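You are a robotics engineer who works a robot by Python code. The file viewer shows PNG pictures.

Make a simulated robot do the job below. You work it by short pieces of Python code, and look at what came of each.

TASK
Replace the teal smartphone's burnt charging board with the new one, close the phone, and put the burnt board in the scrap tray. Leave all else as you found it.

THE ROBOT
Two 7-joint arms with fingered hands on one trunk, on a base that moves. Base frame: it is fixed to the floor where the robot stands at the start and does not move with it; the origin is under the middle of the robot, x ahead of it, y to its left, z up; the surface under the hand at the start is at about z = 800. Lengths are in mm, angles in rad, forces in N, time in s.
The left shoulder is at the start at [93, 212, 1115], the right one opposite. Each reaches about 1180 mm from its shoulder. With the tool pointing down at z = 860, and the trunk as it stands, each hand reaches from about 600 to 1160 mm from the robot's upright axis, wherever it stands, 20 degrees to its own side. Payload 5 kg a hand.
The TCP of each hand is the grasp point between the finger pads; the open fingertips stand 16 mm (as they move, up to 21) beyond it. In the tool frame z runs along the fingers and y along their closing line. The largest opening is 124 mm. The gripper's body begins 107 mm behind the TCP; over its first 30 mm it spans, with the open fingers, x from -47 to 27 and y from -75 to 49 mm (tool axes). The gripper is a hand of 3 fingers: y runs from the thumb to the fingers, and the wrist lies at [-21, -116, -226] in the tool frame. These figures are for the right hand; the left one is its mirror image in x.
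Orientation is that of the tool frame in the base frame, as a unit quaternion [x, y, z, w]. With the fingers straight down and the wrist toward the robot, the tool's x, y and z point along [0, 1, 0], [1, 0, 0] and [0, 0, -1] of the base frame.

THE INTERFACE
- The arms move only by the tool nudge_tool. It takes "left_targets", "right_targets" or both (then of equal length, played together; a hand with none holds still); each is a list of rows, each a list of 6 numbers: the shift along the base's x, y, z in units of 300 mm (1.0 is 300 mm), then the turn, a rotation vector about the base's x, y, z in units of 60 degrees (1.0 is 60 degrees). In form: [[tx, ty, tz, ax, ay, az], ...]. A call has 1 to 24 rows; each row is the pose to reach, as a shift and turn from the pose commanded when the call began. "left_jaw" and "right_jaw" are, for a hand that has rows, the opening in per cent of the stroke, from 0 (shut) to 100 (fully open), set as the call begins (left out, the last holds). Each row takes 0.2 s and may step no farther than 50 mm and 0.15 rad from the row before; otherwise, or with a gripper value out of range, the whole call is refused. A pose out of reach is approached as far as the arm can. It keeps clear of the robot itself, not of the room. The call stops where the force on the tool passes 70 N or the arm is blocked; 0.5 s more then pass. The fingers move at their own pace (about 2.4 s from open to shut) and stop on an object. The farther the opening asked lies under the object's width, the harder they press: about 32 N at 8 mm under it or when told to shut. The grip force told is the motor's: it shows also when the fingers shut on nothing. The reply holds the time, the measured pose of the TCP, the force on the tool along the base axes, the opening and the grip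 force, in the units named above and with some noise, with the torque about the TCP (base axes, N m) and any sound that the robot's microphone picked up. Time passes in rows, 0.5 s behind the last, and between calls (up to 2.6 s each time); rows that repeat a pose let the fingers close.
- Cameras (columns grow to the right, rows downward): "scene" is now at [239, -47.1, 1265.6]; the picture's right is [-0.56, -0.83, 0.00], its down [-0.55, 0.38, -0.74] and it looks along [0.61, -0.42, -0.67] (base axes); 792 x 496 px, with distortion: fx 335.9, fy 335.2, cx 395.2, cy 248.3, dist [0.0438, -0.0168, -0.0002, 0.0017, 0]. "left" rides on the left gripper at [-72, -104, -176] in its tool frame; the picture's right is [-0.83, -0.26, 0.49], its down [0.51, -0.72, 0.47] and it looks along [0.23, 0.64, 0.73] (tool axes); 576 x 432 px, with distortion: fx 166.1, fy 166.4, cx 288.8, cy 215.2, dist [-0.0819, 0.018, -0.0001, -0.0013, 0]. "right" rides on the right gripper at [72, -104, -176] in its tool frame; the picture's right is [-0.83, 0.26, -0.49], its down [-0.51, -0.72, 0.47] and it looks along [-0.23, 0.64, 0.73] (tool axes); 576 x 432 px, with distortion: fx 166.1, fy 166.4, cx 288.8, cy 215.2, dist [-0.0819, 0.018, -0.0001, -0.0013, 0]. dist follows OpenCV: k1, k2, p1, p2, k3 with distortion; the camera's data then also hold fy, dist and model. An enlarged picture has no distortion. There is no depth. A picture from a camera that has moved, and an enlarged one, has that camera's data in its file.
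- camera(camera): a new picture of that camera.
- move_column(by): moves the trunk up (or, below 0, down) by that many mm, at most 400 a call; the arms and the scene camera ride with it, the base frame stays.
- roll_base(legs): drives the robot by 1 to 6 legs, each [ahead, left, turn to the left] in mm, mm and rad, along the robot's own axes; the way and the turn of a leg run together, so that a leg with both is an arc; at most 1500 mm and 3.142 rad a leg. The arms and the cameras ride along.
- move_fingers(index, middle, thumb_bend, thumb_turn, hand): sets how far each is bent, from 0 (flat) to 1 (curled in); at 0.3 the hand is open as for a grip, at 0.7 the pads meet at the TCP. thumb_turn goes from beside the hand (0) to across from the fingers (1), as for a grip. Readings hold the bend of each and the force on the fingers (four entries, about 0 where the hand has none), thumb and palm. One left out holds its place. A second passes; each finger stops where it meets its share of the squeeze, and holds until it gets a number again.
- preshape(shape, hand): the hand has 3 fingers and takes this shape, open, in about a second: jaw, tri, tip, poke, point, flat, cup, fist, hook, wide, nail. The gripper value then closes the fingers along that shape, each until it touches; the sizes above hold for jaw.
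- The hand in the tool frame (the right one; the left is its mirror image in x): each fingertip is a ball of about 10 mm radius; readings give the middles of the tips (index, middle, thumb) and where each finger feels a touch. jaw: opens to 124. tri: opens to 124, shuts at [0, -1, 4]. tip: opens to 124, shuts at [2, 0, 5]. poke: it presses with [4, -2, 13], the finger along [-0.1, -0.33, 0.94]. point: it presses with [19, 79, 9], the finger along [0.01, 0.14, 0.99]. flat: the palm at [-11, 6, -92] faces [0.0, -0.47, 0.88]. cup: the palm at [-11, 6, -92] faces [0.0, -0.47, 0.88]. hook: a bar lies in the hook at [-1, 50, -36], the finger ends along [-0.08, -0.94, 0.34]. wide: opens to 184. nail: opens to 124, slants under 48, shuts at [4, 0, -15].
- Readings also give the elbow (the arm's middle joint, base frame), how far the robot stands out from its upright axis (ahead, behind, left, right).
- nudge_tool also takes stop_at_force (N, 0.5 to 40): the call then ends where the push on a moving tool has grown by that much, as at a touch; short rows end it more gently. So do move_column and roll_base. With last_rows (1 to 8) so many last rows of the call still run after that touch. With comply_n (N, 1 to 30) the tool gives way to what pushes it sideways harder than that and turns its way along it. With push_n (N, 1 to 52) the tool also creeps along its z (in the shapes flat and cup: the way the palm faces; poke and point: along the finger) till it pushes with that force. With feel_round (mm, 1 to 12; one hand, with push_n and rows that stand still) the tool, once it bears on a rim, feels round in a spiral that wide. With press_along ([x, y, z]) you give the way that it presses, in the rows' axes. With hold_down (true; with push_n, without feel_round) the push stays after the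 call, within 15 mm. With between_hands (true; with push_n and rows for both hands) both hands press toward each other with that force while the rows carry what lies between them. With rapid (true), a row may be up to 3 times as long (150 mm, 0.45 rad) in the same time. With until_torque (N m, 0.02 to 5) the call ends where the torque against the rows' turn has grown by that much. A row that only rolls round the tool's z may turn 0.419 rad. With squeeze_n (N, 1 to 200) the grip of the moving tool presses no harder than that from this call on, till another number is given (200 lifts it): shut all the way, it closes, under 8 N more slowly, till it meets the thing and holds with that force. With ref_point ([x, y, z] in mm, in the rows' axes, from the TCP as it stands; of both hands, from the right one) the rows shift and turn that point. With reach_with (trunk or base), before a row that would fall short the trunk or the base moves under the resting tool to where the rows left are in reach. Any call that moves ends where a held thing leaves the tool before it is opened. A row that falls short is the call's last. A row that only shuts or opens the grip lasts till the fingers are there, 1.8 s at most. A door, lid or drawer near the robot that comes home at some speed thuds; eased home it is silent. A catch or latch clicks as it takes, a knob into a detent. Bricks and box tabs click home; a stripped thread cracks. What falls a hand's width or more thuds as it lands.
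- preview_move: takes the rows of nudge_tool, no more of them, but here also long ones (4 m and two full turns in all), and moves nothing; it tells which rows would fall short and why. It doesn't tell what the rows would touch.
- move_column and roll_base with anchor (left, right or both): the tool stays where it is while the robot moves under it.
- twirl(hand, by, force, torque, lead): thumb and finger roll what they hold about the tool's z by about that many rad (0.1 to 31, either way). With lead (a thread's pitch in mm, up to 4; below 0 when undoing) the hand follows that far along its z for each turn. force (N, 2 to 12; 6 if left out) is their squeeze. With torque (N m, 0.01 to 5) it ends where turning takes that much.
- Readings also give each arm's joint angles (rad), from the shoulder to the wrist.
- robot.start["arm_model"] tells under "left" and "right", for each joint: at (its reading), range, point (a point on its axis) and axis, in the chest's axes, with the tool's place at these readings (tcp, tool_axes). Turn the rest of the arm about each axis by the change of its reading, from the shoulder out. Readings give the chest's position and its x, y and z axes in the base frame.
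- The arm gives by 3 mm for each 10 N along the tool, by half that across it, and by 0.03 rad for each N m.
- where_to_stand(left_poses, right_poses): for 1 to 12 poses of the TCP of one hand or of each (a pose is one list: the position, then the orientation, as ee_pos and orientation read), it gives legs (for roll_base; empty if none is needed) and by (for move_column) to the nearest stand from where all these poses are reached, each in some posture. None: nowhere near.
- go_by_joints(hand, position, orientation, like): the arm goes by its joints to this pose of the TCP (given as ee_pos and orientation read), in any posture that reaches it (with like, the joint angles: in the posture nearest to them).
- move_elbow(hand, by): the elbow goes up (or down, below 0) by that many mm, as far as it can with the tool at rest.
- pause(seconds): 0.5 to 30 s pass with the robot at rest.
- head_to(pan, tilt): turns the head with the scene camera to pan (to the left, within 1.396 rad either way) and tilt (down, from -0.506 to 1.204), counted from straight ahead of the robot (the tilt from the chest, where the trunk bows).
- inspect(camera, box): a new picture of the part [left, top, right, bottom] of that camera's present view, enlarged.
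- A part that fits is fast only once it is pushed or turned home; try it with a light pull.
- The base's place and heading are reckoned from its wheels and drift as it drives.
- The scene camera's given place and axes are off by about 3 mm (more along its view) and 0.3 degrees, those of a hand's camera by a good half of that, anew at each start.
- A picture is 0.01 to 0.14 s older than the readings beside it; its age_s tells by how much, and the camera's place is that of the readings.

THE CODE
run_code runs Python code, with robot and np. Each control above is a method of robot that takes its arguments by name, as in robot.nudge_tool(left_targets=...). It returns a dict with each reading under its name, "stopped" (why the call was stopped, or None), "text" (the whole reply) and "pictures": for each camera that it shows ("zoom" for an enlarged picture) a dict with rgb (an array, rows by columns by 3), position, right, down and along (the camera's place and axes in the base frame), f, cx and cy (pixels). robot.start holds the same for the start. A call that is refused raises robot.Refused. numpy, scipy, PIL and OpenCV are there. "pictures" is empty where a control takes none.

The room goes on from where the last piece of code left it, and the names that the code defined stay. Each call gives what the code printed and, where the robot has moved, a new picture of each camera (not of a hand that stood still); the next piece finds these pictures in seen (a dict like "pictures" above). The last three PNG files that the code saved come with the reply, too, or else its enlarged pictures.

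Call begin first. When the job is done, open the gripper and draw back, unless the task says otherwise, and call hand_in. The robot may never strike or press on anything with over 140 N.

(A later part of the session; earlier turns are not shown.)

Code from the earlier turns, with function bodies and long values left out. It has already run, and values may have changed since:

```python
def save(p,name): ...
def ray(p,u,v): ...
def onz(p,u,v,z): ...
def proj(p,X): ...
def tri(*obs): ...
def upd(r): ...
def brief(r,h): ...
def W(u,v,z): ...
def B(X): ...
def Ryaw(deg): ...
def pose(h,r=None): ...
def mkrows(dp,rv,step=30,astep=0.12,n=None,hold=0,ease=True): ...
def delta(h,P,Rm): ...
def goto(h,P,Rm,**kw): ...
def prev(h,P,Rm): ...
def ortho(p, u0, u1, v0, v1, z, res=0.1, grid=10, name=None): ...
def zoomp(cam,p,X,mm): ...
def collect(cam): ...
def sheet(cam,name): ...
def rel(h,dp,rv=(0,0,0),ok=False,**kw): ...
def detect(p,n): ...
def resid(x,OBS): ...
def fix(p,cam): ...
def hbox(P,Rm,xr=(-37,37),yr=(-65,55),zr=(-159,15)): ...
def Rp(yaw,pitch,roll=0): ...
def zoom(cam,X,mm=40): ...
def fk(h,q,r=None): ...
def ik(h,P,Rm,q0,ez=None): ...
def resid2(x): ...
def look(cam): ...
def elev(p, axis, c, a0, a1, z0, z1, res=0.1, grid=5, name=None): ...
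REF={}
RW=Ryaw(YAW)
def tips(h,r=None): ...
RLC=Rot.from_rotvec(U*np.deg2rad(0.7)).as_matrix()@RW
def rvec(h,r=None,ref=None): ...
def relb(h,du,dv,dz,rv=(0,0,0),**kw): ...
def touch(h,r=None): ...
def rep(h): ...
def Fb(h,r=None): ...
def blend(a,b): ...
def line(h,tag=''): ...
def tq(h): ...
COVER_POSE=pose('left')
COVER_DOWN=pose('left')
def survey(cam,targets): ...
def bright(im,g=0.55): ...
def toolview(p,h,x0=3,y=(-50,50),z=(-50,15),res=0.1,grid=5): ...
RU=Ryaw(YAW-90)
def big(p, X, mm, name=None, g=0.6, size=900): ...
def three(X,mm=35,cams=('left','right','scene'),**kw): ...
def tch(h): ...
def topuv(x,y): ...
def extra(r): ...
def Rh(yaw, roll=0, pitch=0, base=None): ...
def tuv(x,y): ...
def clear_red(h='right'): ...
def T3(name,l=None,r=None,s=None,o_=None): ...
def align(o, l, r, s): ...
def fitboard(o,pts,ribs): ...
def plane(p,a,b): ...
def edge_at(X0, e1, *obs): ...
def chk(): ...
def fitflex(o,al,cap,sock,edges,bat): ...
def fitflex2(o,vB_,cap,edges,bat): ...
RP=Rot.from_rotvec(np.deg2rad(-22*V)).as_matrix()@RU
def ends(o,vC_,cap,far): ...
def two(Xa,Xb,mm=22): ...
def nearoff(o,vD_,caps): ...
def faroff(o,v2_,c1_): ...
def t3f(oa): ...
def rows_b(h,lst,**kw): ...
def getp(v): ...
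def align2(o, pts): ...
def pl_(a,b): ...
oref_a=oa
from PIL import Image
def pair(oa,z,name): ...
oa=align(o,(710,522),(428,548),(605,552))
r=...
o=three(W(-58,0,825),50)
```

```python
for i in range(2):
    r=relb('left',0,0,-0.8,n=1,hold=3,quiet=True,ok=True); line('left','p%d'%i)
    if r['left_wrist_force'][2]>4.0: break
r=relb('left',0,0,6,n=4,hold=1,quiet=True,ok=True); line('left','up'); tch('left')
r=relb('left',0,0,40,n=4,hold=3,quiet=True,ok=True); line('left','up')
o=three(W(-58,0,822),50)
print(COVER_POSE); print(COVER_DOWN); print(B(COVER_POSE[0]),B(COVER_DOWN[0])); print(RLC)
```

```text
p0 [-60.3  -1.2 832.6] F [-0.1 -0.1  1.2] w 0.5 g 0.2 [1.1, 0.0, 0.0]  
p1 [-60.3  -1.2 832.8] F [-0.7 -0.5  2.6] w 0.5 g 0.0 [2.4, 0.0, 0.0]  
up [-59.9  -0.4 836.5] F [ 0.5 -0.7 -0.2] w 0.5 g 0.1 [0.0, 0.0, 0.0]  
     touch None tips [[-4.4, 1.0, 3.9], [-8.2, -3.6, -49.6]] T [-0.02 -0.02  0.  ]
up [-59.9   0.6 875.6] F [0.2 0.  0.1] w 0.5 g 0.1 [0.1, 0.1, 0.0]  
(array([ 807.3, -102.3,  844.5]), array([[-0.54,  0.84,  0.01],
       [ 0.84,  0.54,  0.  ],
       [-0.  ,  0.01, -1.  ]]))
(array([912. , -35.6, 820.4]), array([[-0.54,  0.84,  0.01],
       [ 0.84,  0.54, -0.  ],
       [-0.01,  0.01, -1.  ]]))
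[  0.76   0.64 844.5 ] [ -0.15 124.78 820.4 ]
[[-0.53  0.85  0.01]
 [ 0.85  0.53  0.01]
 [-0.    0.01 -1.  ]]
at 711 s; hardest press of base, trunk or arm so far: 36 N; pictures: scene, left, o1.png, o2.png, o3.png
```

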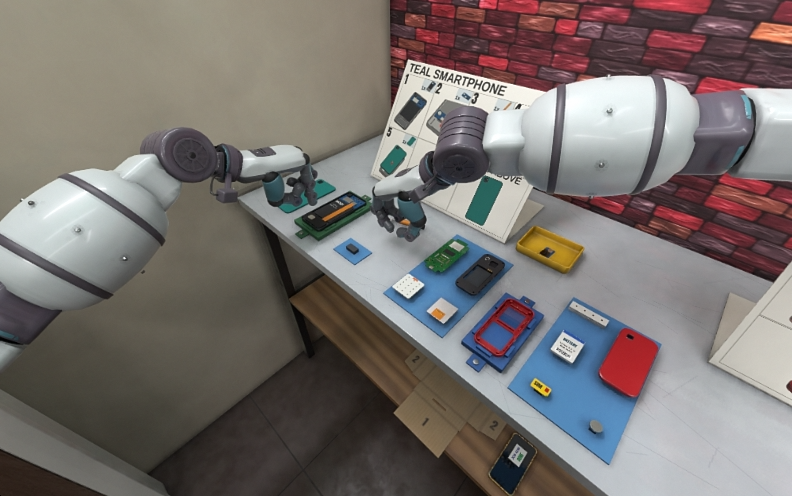

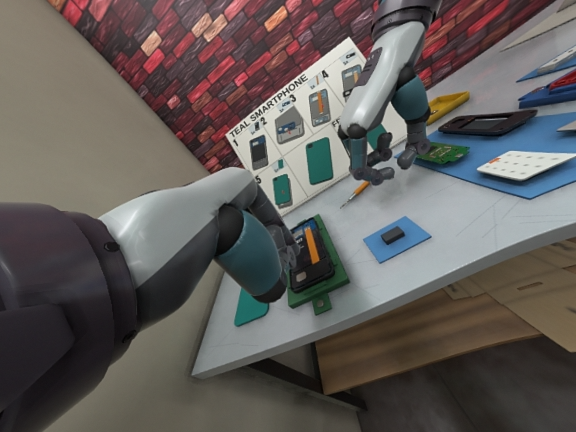

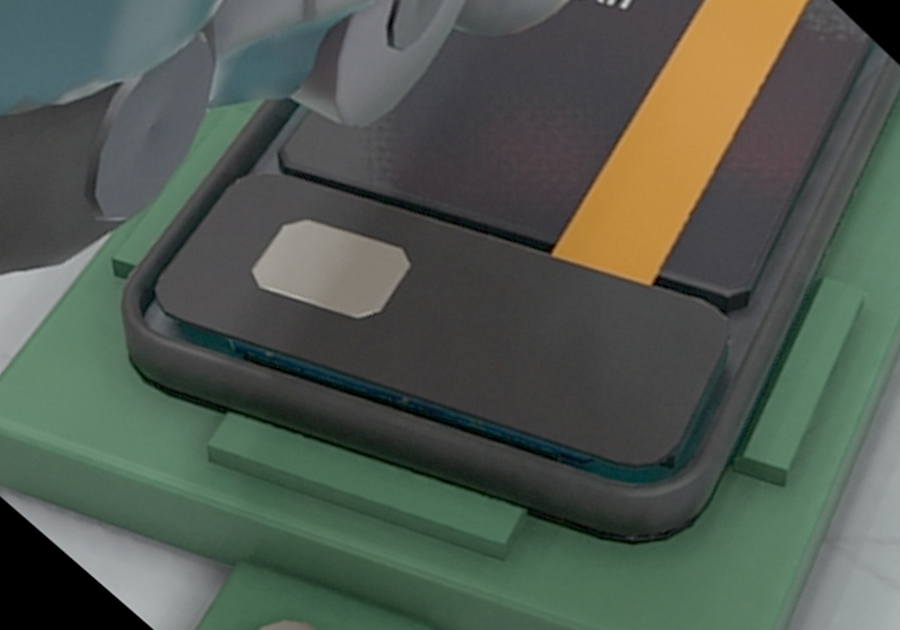

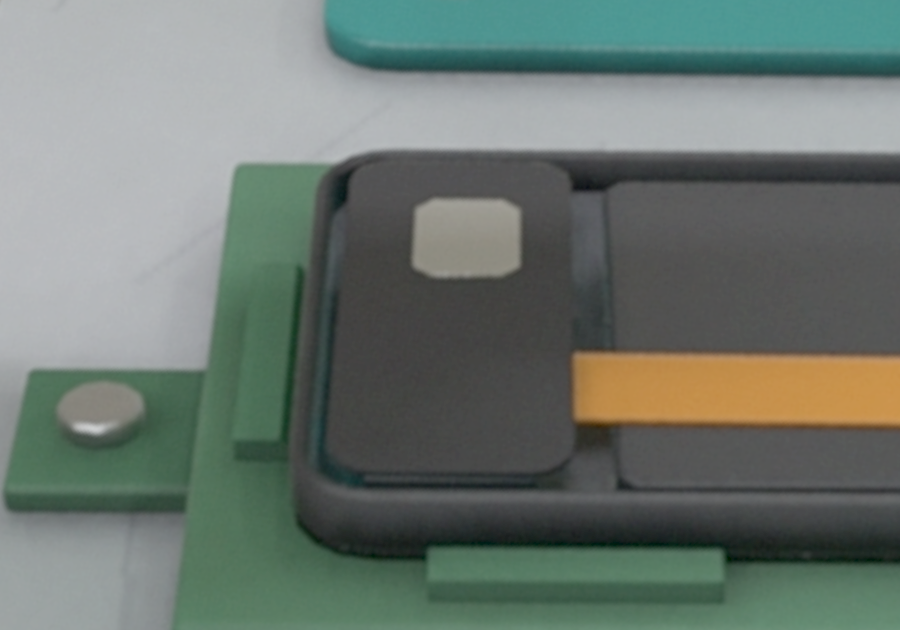

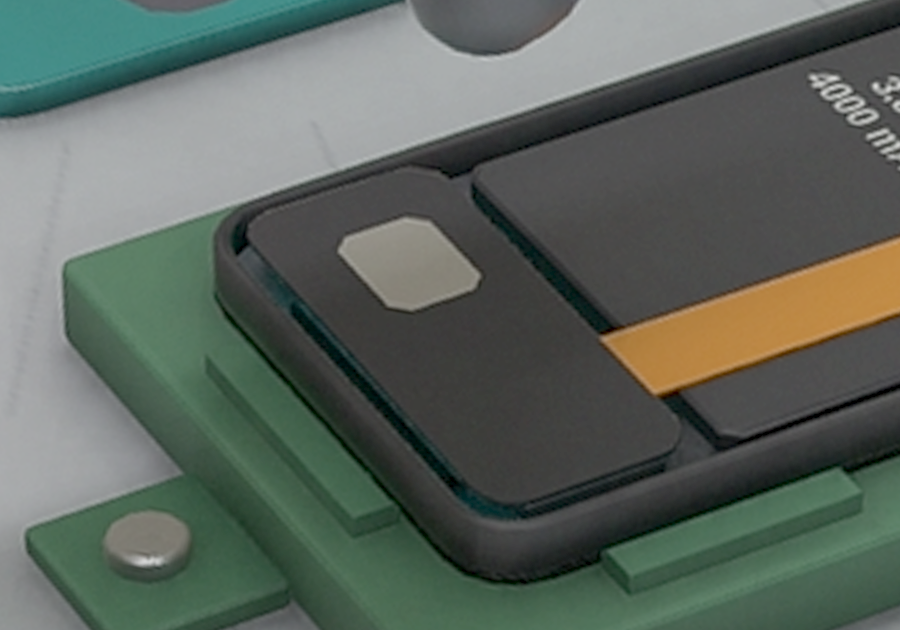

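```python
oa=align(o,(737,455),(428,548),(605,552))
for n,l,r_,s in [('rib-u',(737,455),(428,548),(605,552)),('rib+u',(825,280),(724,548),(842,469)),
   ('p1',(308,219),(521,207),(431,219)),('p2',(284,224),(508,198),(411,215)),('p3',(401,248),(521,267),(482,276)),('p4',(411,266),(507,276),(477,290)),('p5',(252,268),(427,198),(345,237))]:
    T3(n,l,r_,s,o_=oa)
pair(oa,821.8,'z2.png'); Image.open('z2.png').copy().save('z2.png')
p=zoom('right',W(0,0,820),95); big(p,W(0,0,820),95,'z1.png')
p=zoom('scene',W(0,40,820),120); big(p,W(0,40,820),120,'z3.png')
```

```text
rib-u [-59.84 -34.62 816.17] [0.0, 0.0, 0.0]
rib+u [-29.73 -35.21 816.47] [0.44, 0.48, 0.07]
p1 [-50.16  21.33 822.43] [0.26, 0.44, 0.24]
p2 [-51.64  23.64 822.12] [0.33, 0.52, 0.35]
p3 [-50.14   9.51 821.93] [0.04, 0.25, 0.24]
p4 [-51.88   7.56 821.76] [0.32, 0.46, 0.16]
p5 [-60.83  22.88 822.88] [0.27, 0.28, 0.5]
at 711 s; hardest press of base, trunk or arm so far: 36 N; pictures: z2.png, z1.png, z3.png
```

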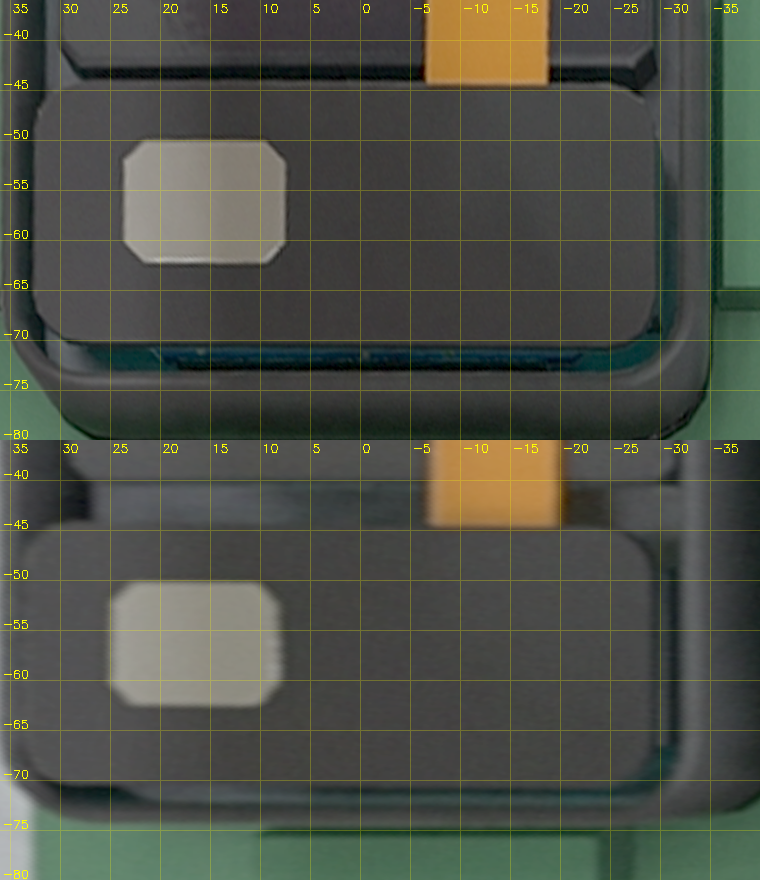

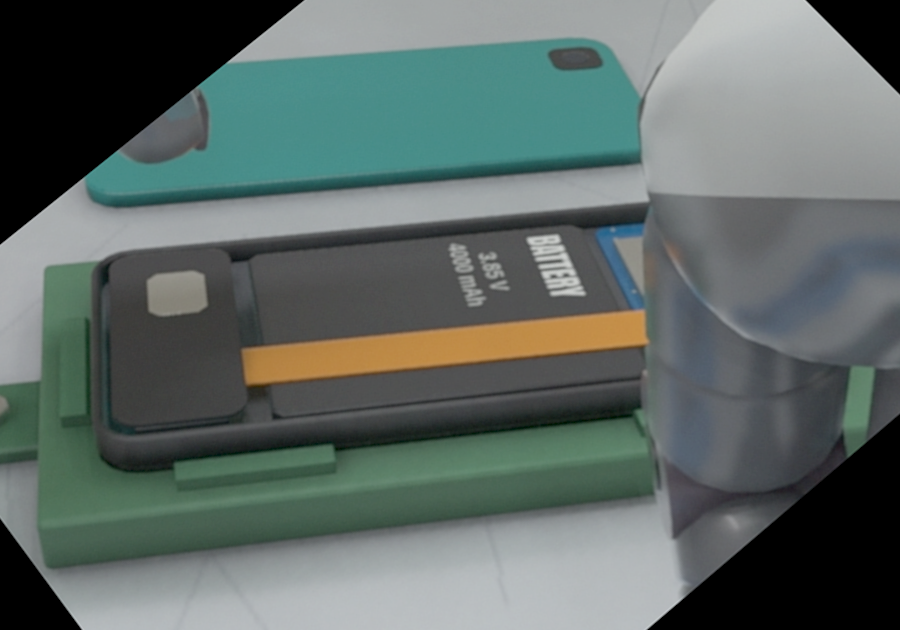

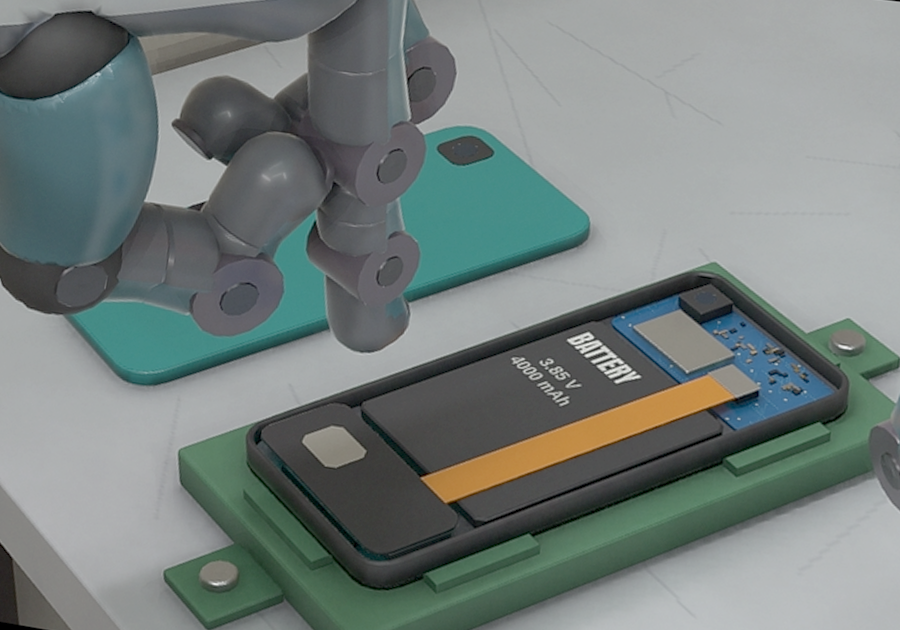

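```python
goto('right',W(72,-262,865),RW,quiet=True,hold=1); line('right','obs')
r=goto('left',W(-20,0,900),RU,quiet=True,hold=0); print('elbow',B(np.array(r['left_elbow'])))
r=upd(robot.preshape(shape='jaw',hand='left'))
prev('left',W(0,0,900),RLC)
r=goto('left',W(0,20,900),RLC,quiet=True,hold=0,jaw=62); line('left','RLC'); print('elbow',B(np.array(r['left_elbow'])))
r=goto('left',W(0,124.8,900),RLC,quiet=True,hold=0); print('elbow',B(np.array(r['left_elbow'])))
r=goto('left',W(0,124.8,845),RLC,quiet=True,hold=3); line('left','above'); print('elbow',B(np.array(r['left_elbow']))); tch('left')
o=three(W(0,125,805),100)
```

```text
obs [  72.3 -262.3  865. ] F [-0.2 -1.1 -0.3] w 10.3 g 0.1 [0.0, 0.0, 0.0]  
elbow [-547.28 -106.8  1016.1 ]
every row is in reach
left fingertips at the last pose, as now bent (base frame): [[872.0, -71.0, 897.0], [858.0, -52.0, 896.0], [747.0, -139.0, 898.0]]
RLC [  1.7  20.1 900.5] F [-0.1 -0.8 -0.6] w 76.7 g 0.1 [0.0, 0.0, 0.1]  
elbow [-451.93 -135.05 1031.  ]
elbow [-435.18 -135.64 1051.4 ]
above [  1.  124.3 845.3] F [ 0.1  0.1 -0.4] w 76.7 g 0.0 [0.0, 0.0, 0.0]  
elbow [-440.21 -143.1  1027.5 ]
     touch None tips [[-8.0, 48.0, 4.4], [0.6, -49.3, 3.8]] T [-0.    0.01  0.03]
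at 721 s; hardest press of base, trunk or arm so far: 36 N; pictures: scene, right, left, o1.png, o2.png, o3.png
```

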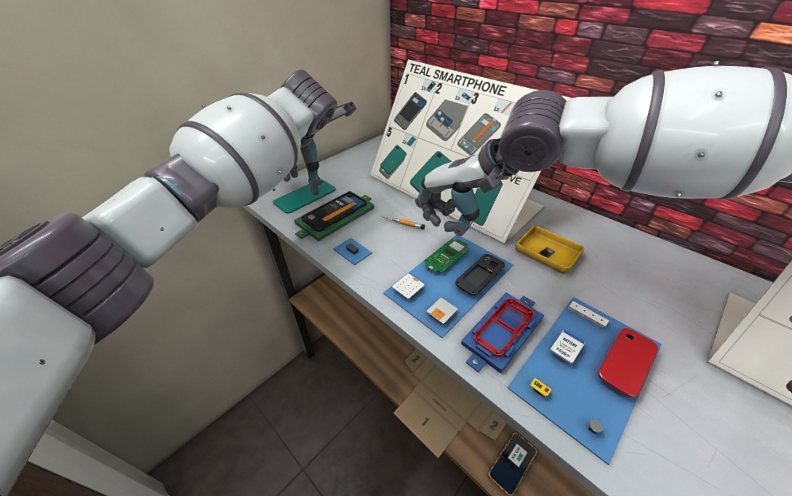

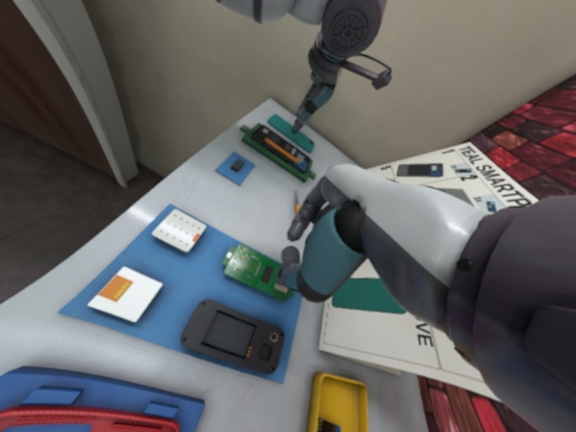

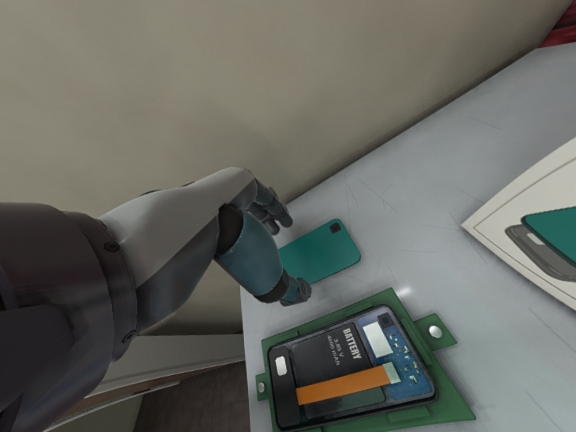

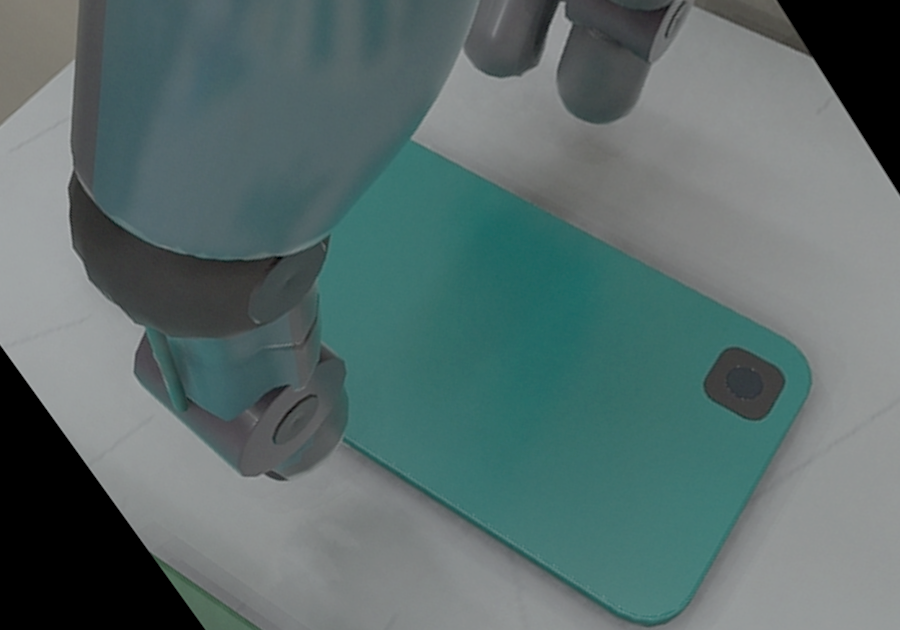

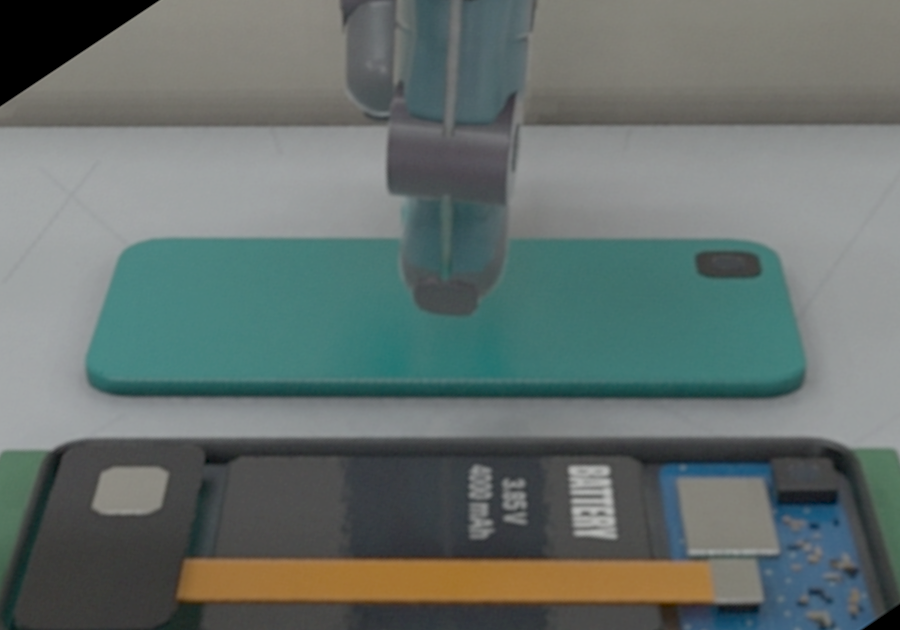

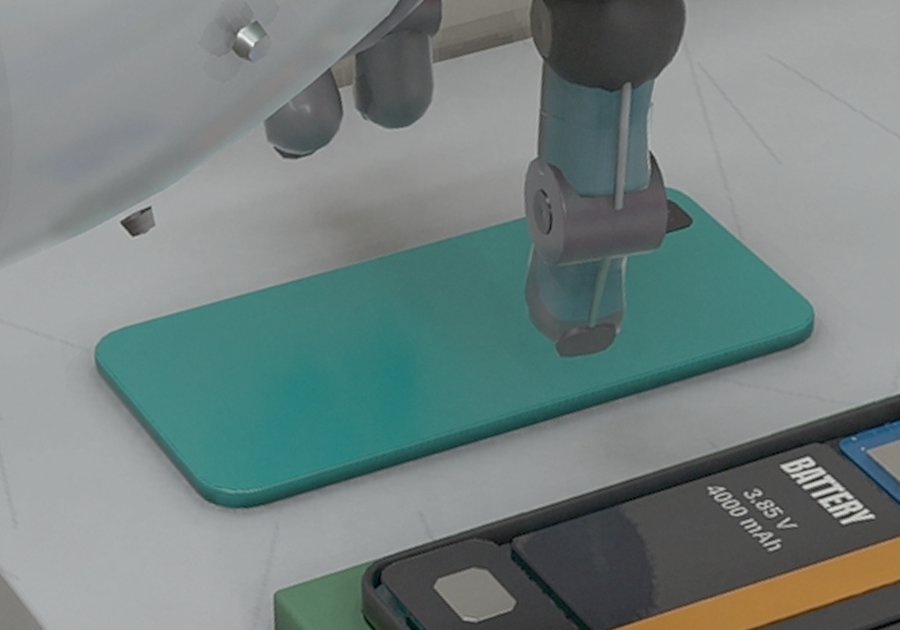

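```python
p=zoom('left',W(0,0,820),100); ortho(p,-85,85,-45,45,821.5,res=0.2,grid=10,name='z1.png'); REF['open_done_left']=p
p=zoom('left',W(0,125,806),100); ortho(p,-90,90,75,175,806,res=0.2,grid=10,name='z2.png')
x=REF['cover_down_left']; print(x.keys())
ortho(x if 'position' in x else x['left_raw'],-90,90,75,175,806,res=0.2,grid=10,name='z3.png')
```

```text
dict_keys(['position', 'right', 'down', 'along', 'f', 'cx', 'cy', 'age_s', 'rgb'])
at 721 s; hardest press of base, trunk or arm so far: 36 N; pictures: z1.png, z2.png, z3.png
```

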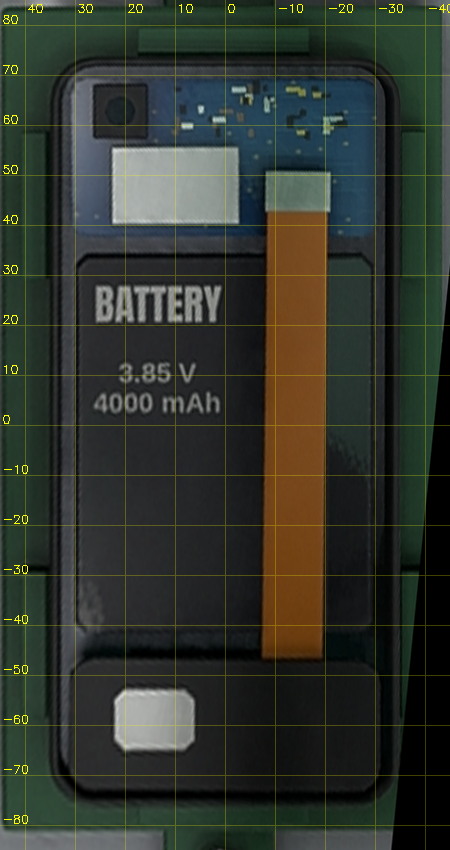

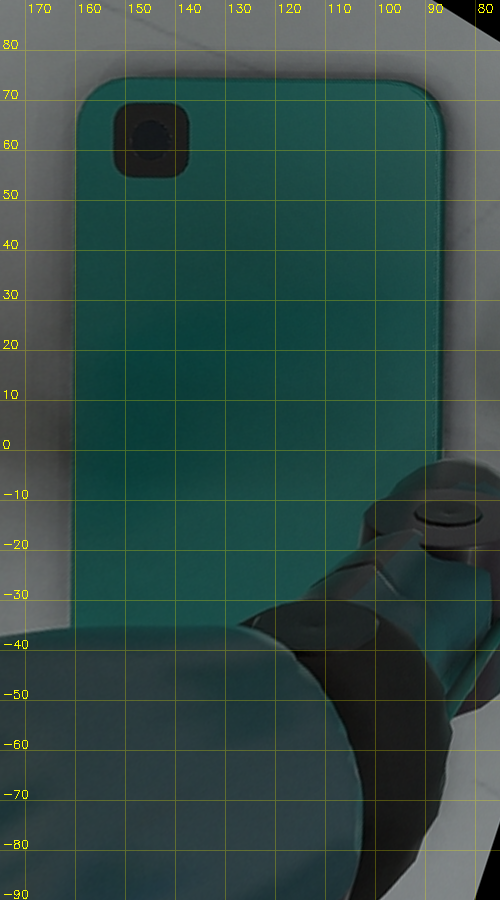

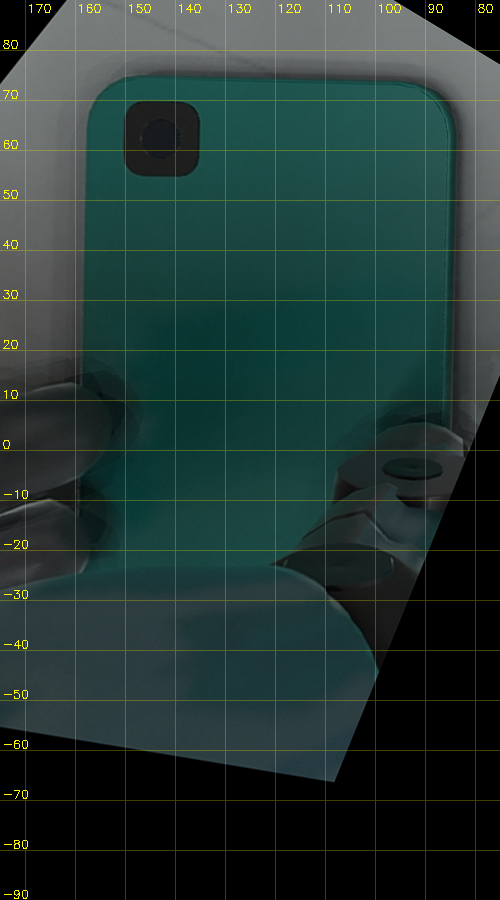

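```python
r=goto('left',W(-0.5,124.5,826),RLC,quiet=True,hold=2,jaw=60); line('left','low')
r=relb('left',0,0,-7.3,n=5,hold=3,quiet=True,stop_at_force=3,ok=True); line('left','down'); tch('left'); print(r['stopped'])
o=three(W(0,125,808),70)
```

```text
low [ -0.6 124.4 825.2] F [ 0.2  0.1 -0.6] w 74.0 g 0.1 [0.0, 0.1, 0.0]  
down [ -0.5 125.6 818.2] F [-0.1  0.3  0.1] w 74.0 g 0.0 [0.0, 0.0, 0.1]  
     touch None tips [[-8.2, 47.3, 4.7], [0.4, -47.5, 4.2]] T [ 0.02 -0.01  0.01]
None
at 723 s; hardest press of base, trunk or arm so far: 36 N; pictures: scene, left, o1.png, o2.png, o3.png
```

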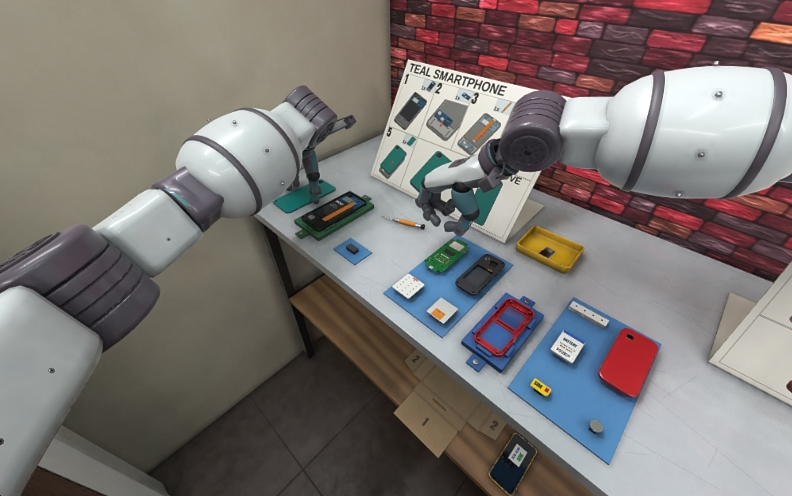

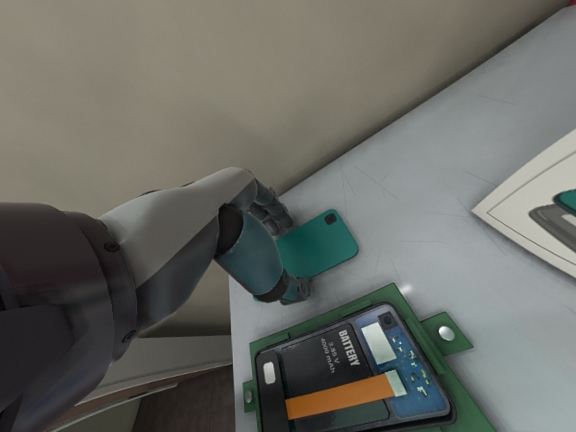

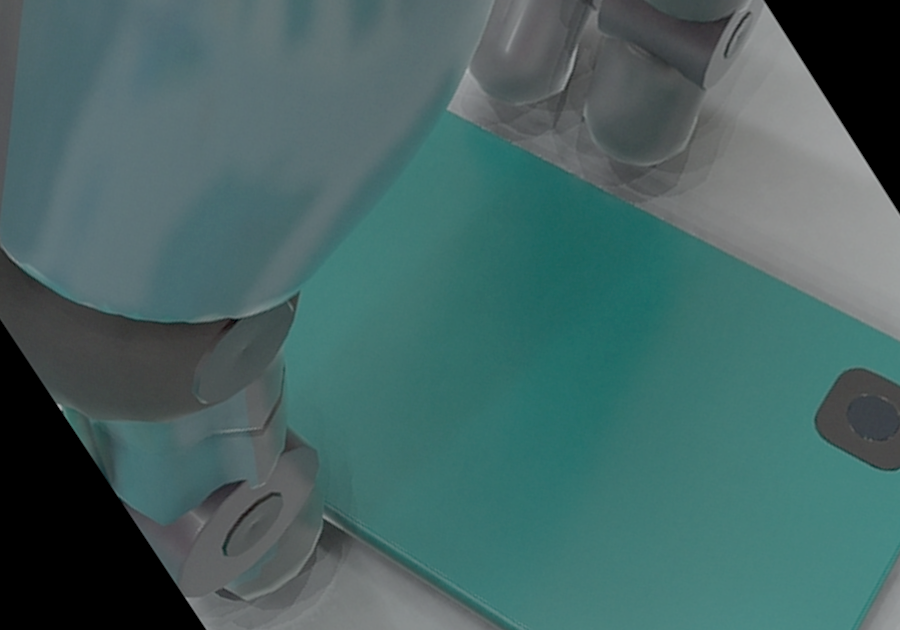

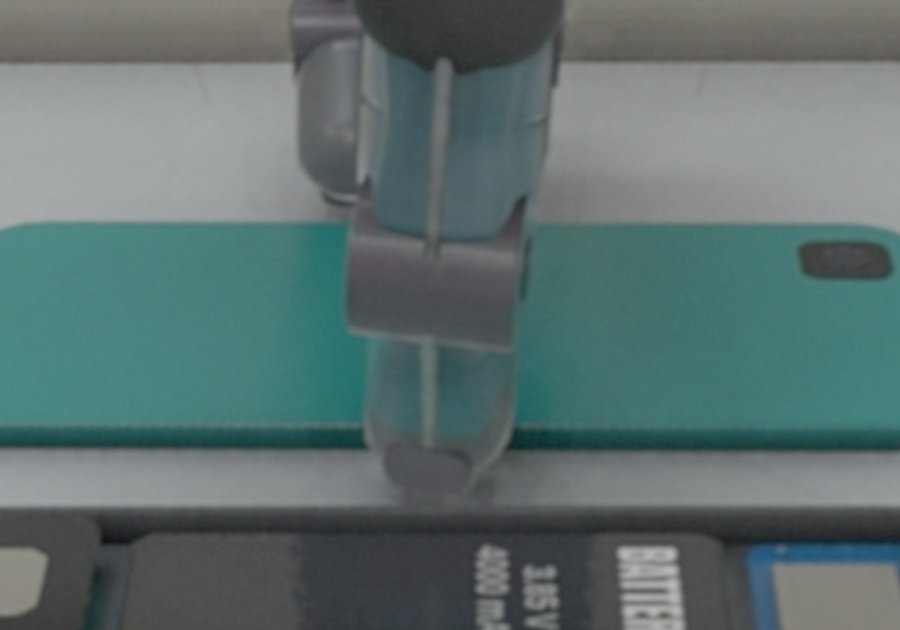

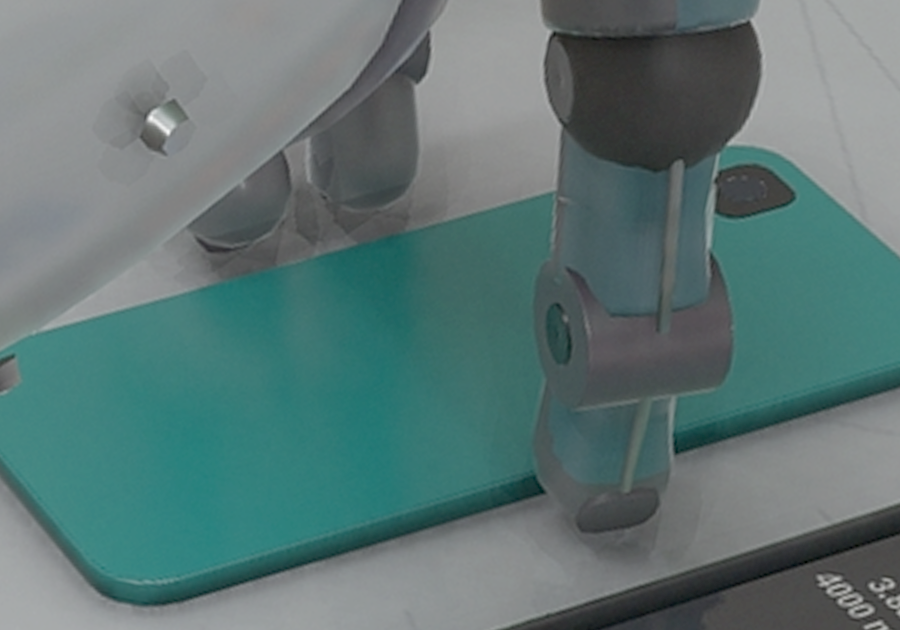

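```python
r=relb('left',0,0,0,n=1,hold=10,jaw=25,squeeze_n=20,quiet=True,ok=True); line('left','closed'); tch('left'); print(r['stopped'])
r=upd(robot.pause(seconds=1.5)); line('left','settle'); tch('left')
o=three(W(0,125,808),70)
```

```text
closed [ -1.4 125.2 819.2] F [0.2 0.3 1.8] w 47.2 g 20.3 [10.5, 6.7, 18.1]  
     touch [[-13.5, 31.8, 16.6], [21.5, 32.2, 15.8], [7.7, -41.4, 14.7]] tips [[-8.6, 29.9, 4.9], [1.0, -37.9, 3.5]] T [-0.05  0.05  0.07]
None
settle [ -1.5 125.3 819.2] F [0.6 0.1 2.2] w 47.2 g 20.2 [10.6, 6.5, 18.0]  
     touch [[-14.3, 31.9, 15.6], [20.4, 31.7, 16.1], [7.6, -41.2, 15.1]] tips [[-8.6, 29.9, 4.9], [1.0, -37.9, 3.5]] T [-0.03  0.07  0.05]
at 728 s; hardest press of base, trunk or arm so far: 36 N; pictures: scene, left, o1.png, o2.png, o3.png
```

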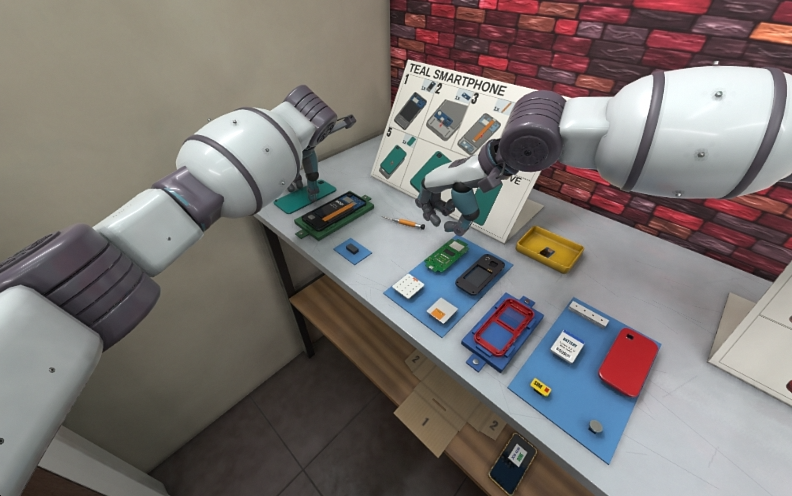

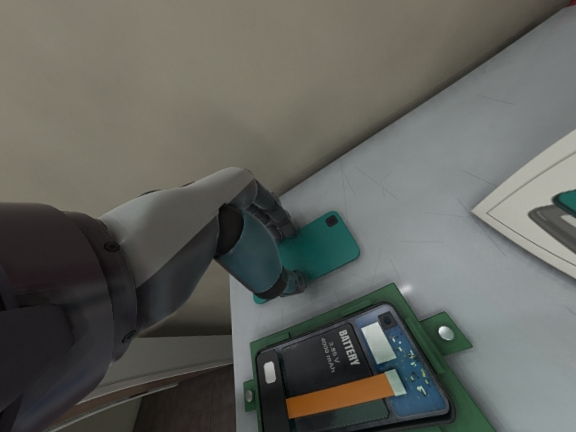

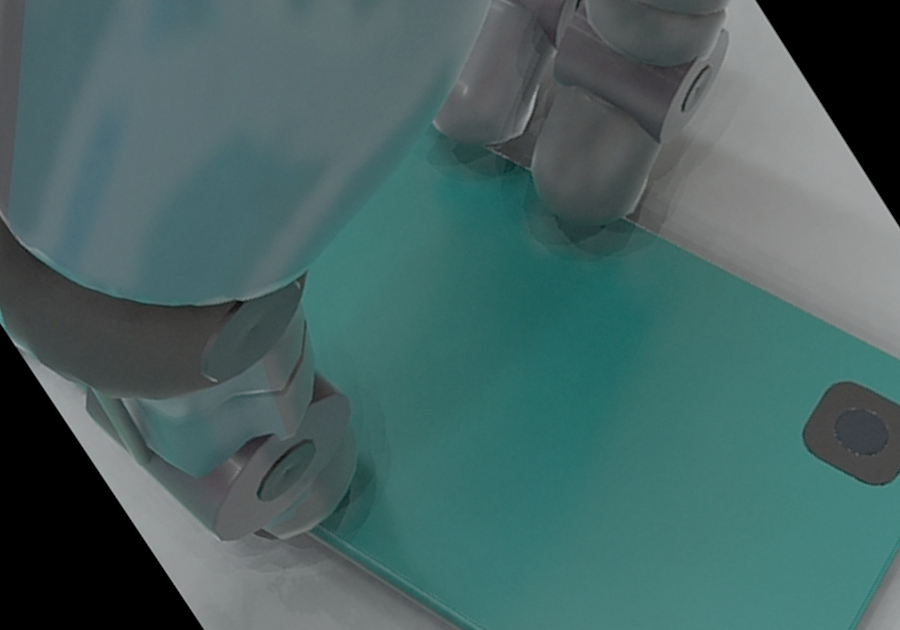

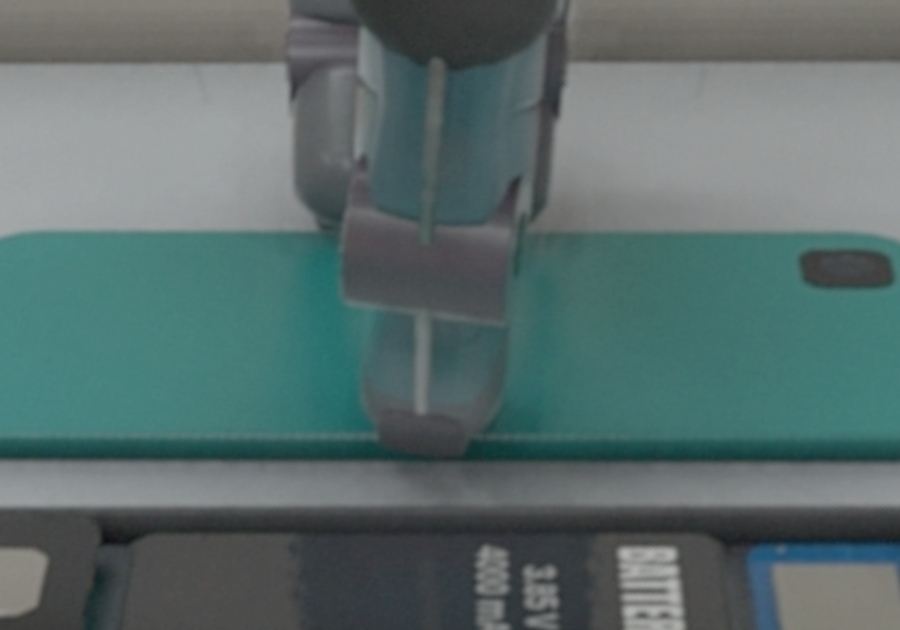

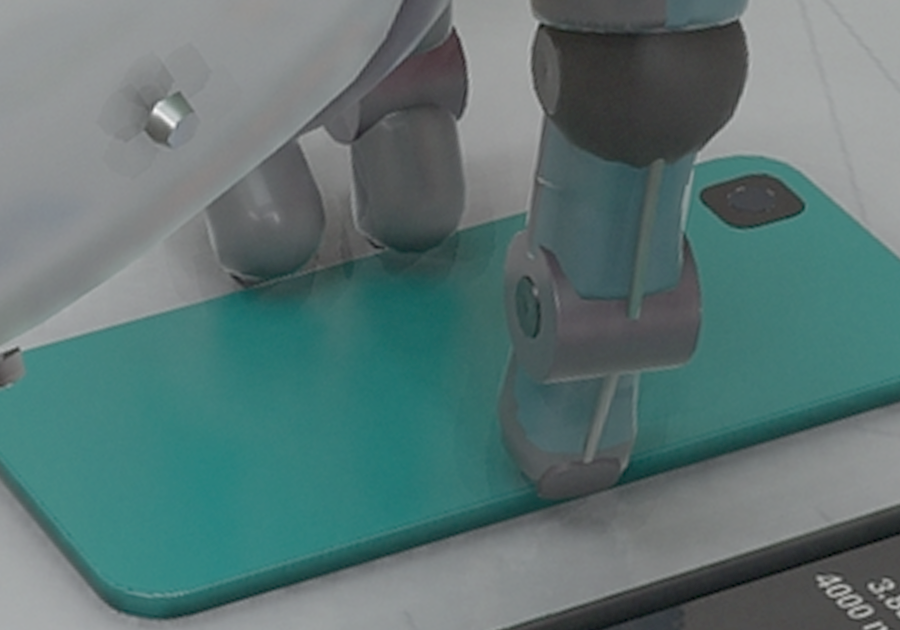

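```python
p=zoom('left',W(0,122,806),100); ortho(p,-90,90,75,175,806,res=0.2,grid=10,name='z2.png'); P_g=pose('left')
r=relb('left',0,0,5,n=4,hold=2,quiet=True,ok=True); line('left','lift5'); tch('left'); print(r['stopped'])
r=upd(robot.pause(seconds=2)); line('left','settle'); tch('left')
o=three(W(0,122,811),90,cams=('right','scene'))
```

```text
lift5 [ -0.9 127.3 824.2] F [ 0.2  0.1 -0.2] w 47.1 g 19.5 [10.7, 6.5, 17.9]  
     touch [[-12.3, 32.0, 16.2], [20.6, 32.2, 16.0], [9.7, -40.3, 15.4]] tips [[-8.6, 29.9, 4.9], [1.0, -37.9, 3.5]] T [-0.02 -0.03  0.01]
None
settle [ -0.9 127.2 824.1] F [ 0.1 -0.1 -0.2] w 47.1 g 19.9 [10.6, 6.6, 18.0]  
     touch [[-13.0, 32.6, 16.7], [20.9, 31.9, 16.1], [8.1, -41.4, 15.6]] tips [[-8.6, 29.9, 4.9], [1.0, -37.9, 3.5]] T [-0.04 -0.01 -0.01]
at 731 s; hardest press of base, trunk or arm so far: 36 N; pictures: scene, left, z2.png, o1.png, o2.png
```

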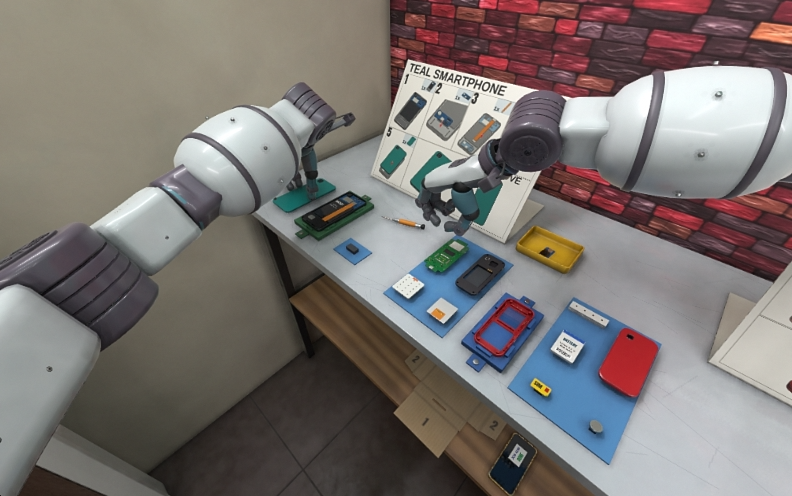

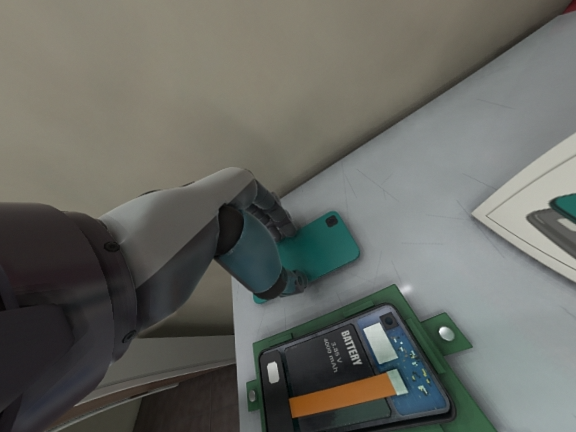

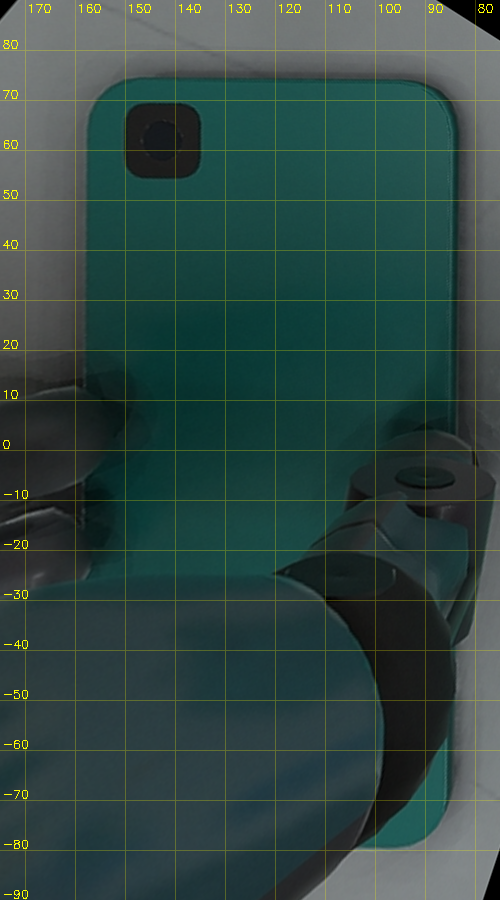

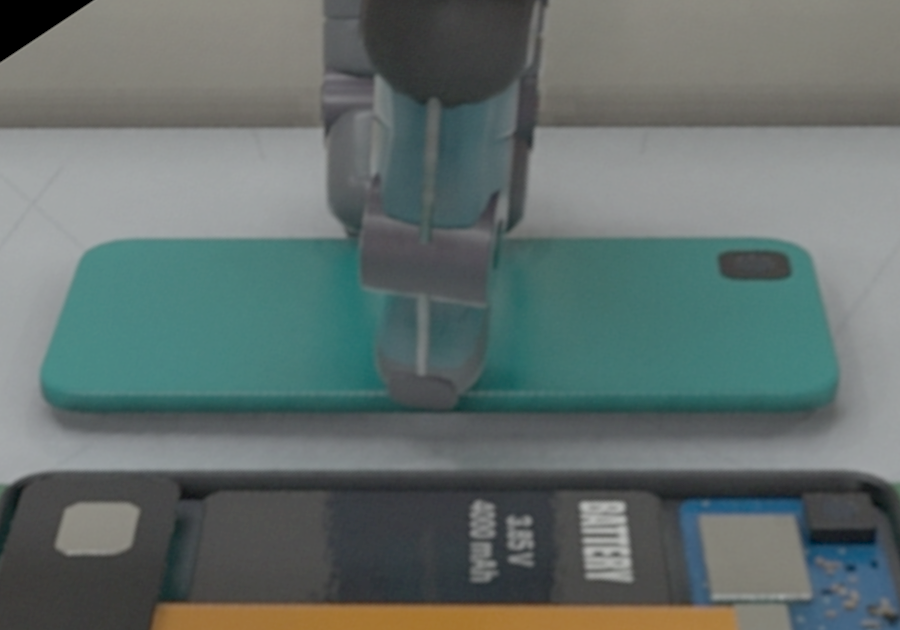

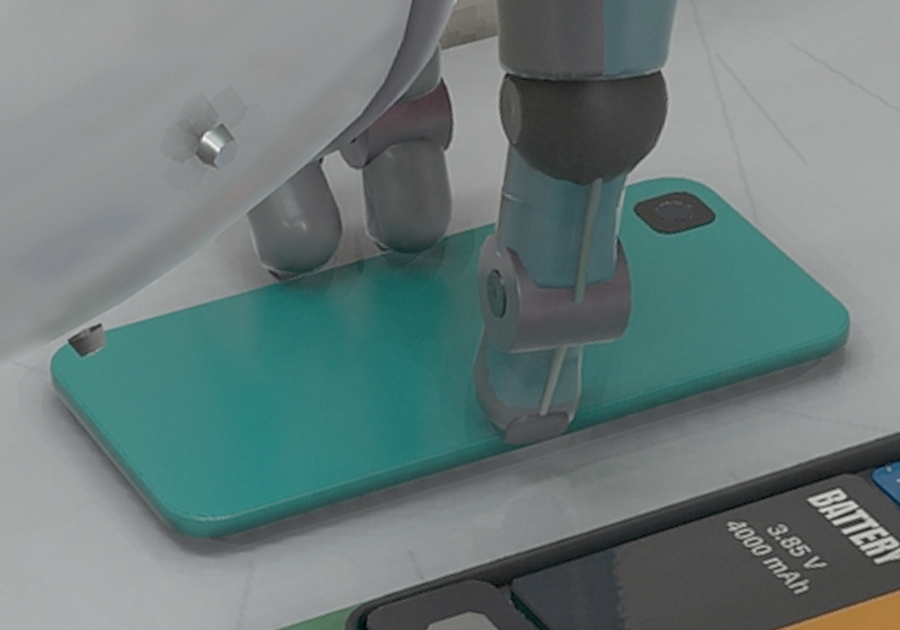

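```python
r=relb('left',0,0,40,n=6,hold=0,quiet=True); line('left','up')
r=relb('left',1.0,-122.3,0,n=14,hold=1,quiet=True); line('left','over'); tch('left'); print('elbow',B(np.array(r['left_elbow'])))
r=relb('left',0,0,-18,n=6,hold=3,quiet=True,stop_at_force=3,ok=True); line('left','down'); tch('left'); print(r['stopped']); print(rvec('left',ref=RLC))
o=three(W(0,0,826),100)
```

```text
up [ -0.5 124.5 864.6] F [-0.3  0.1 -0.2] w 47.1 g 20.0 [10.5, 6.5, 18.0]  
over [ -0.4   3.1 863. ] F [ 0.9  0.4 -0.2] w 47.1 g 19.4 [10.5, 6.5, 17.8]  
     touch [[-13.7, 31.9, 16.2], [21.3, 31.6, 16.1], [9.1, -41.2, 15.3]] tips [[-8.6, 29.9, 4.9], [1.7, -38.3, 4.5]] T [-0.01  0.02  0.04]
elbow [-455.14 -140.36 1008.3 ]
down [ -0.5   4.3 846. ] F [0.  0.3 0.2] w 47.1 g 20.6 [10.5, 6.5, 17.8]  
     touch [[-13.4, 31.9, 16.7], [21.4, 32.3, 16.3], [8.9, -41.1, 15.2]] tips [[-8.6, 29.9, 4.9], [1.7, -38.3, 4.5]] T [ 0.03 -0.01  0.  ]
None
[-0.34  0.07 -0.33]
at 738 s; hardest press of base, trunk or arm so far: 36 N; pictures: scene, left, o1.png, o2.png, o3.png
```

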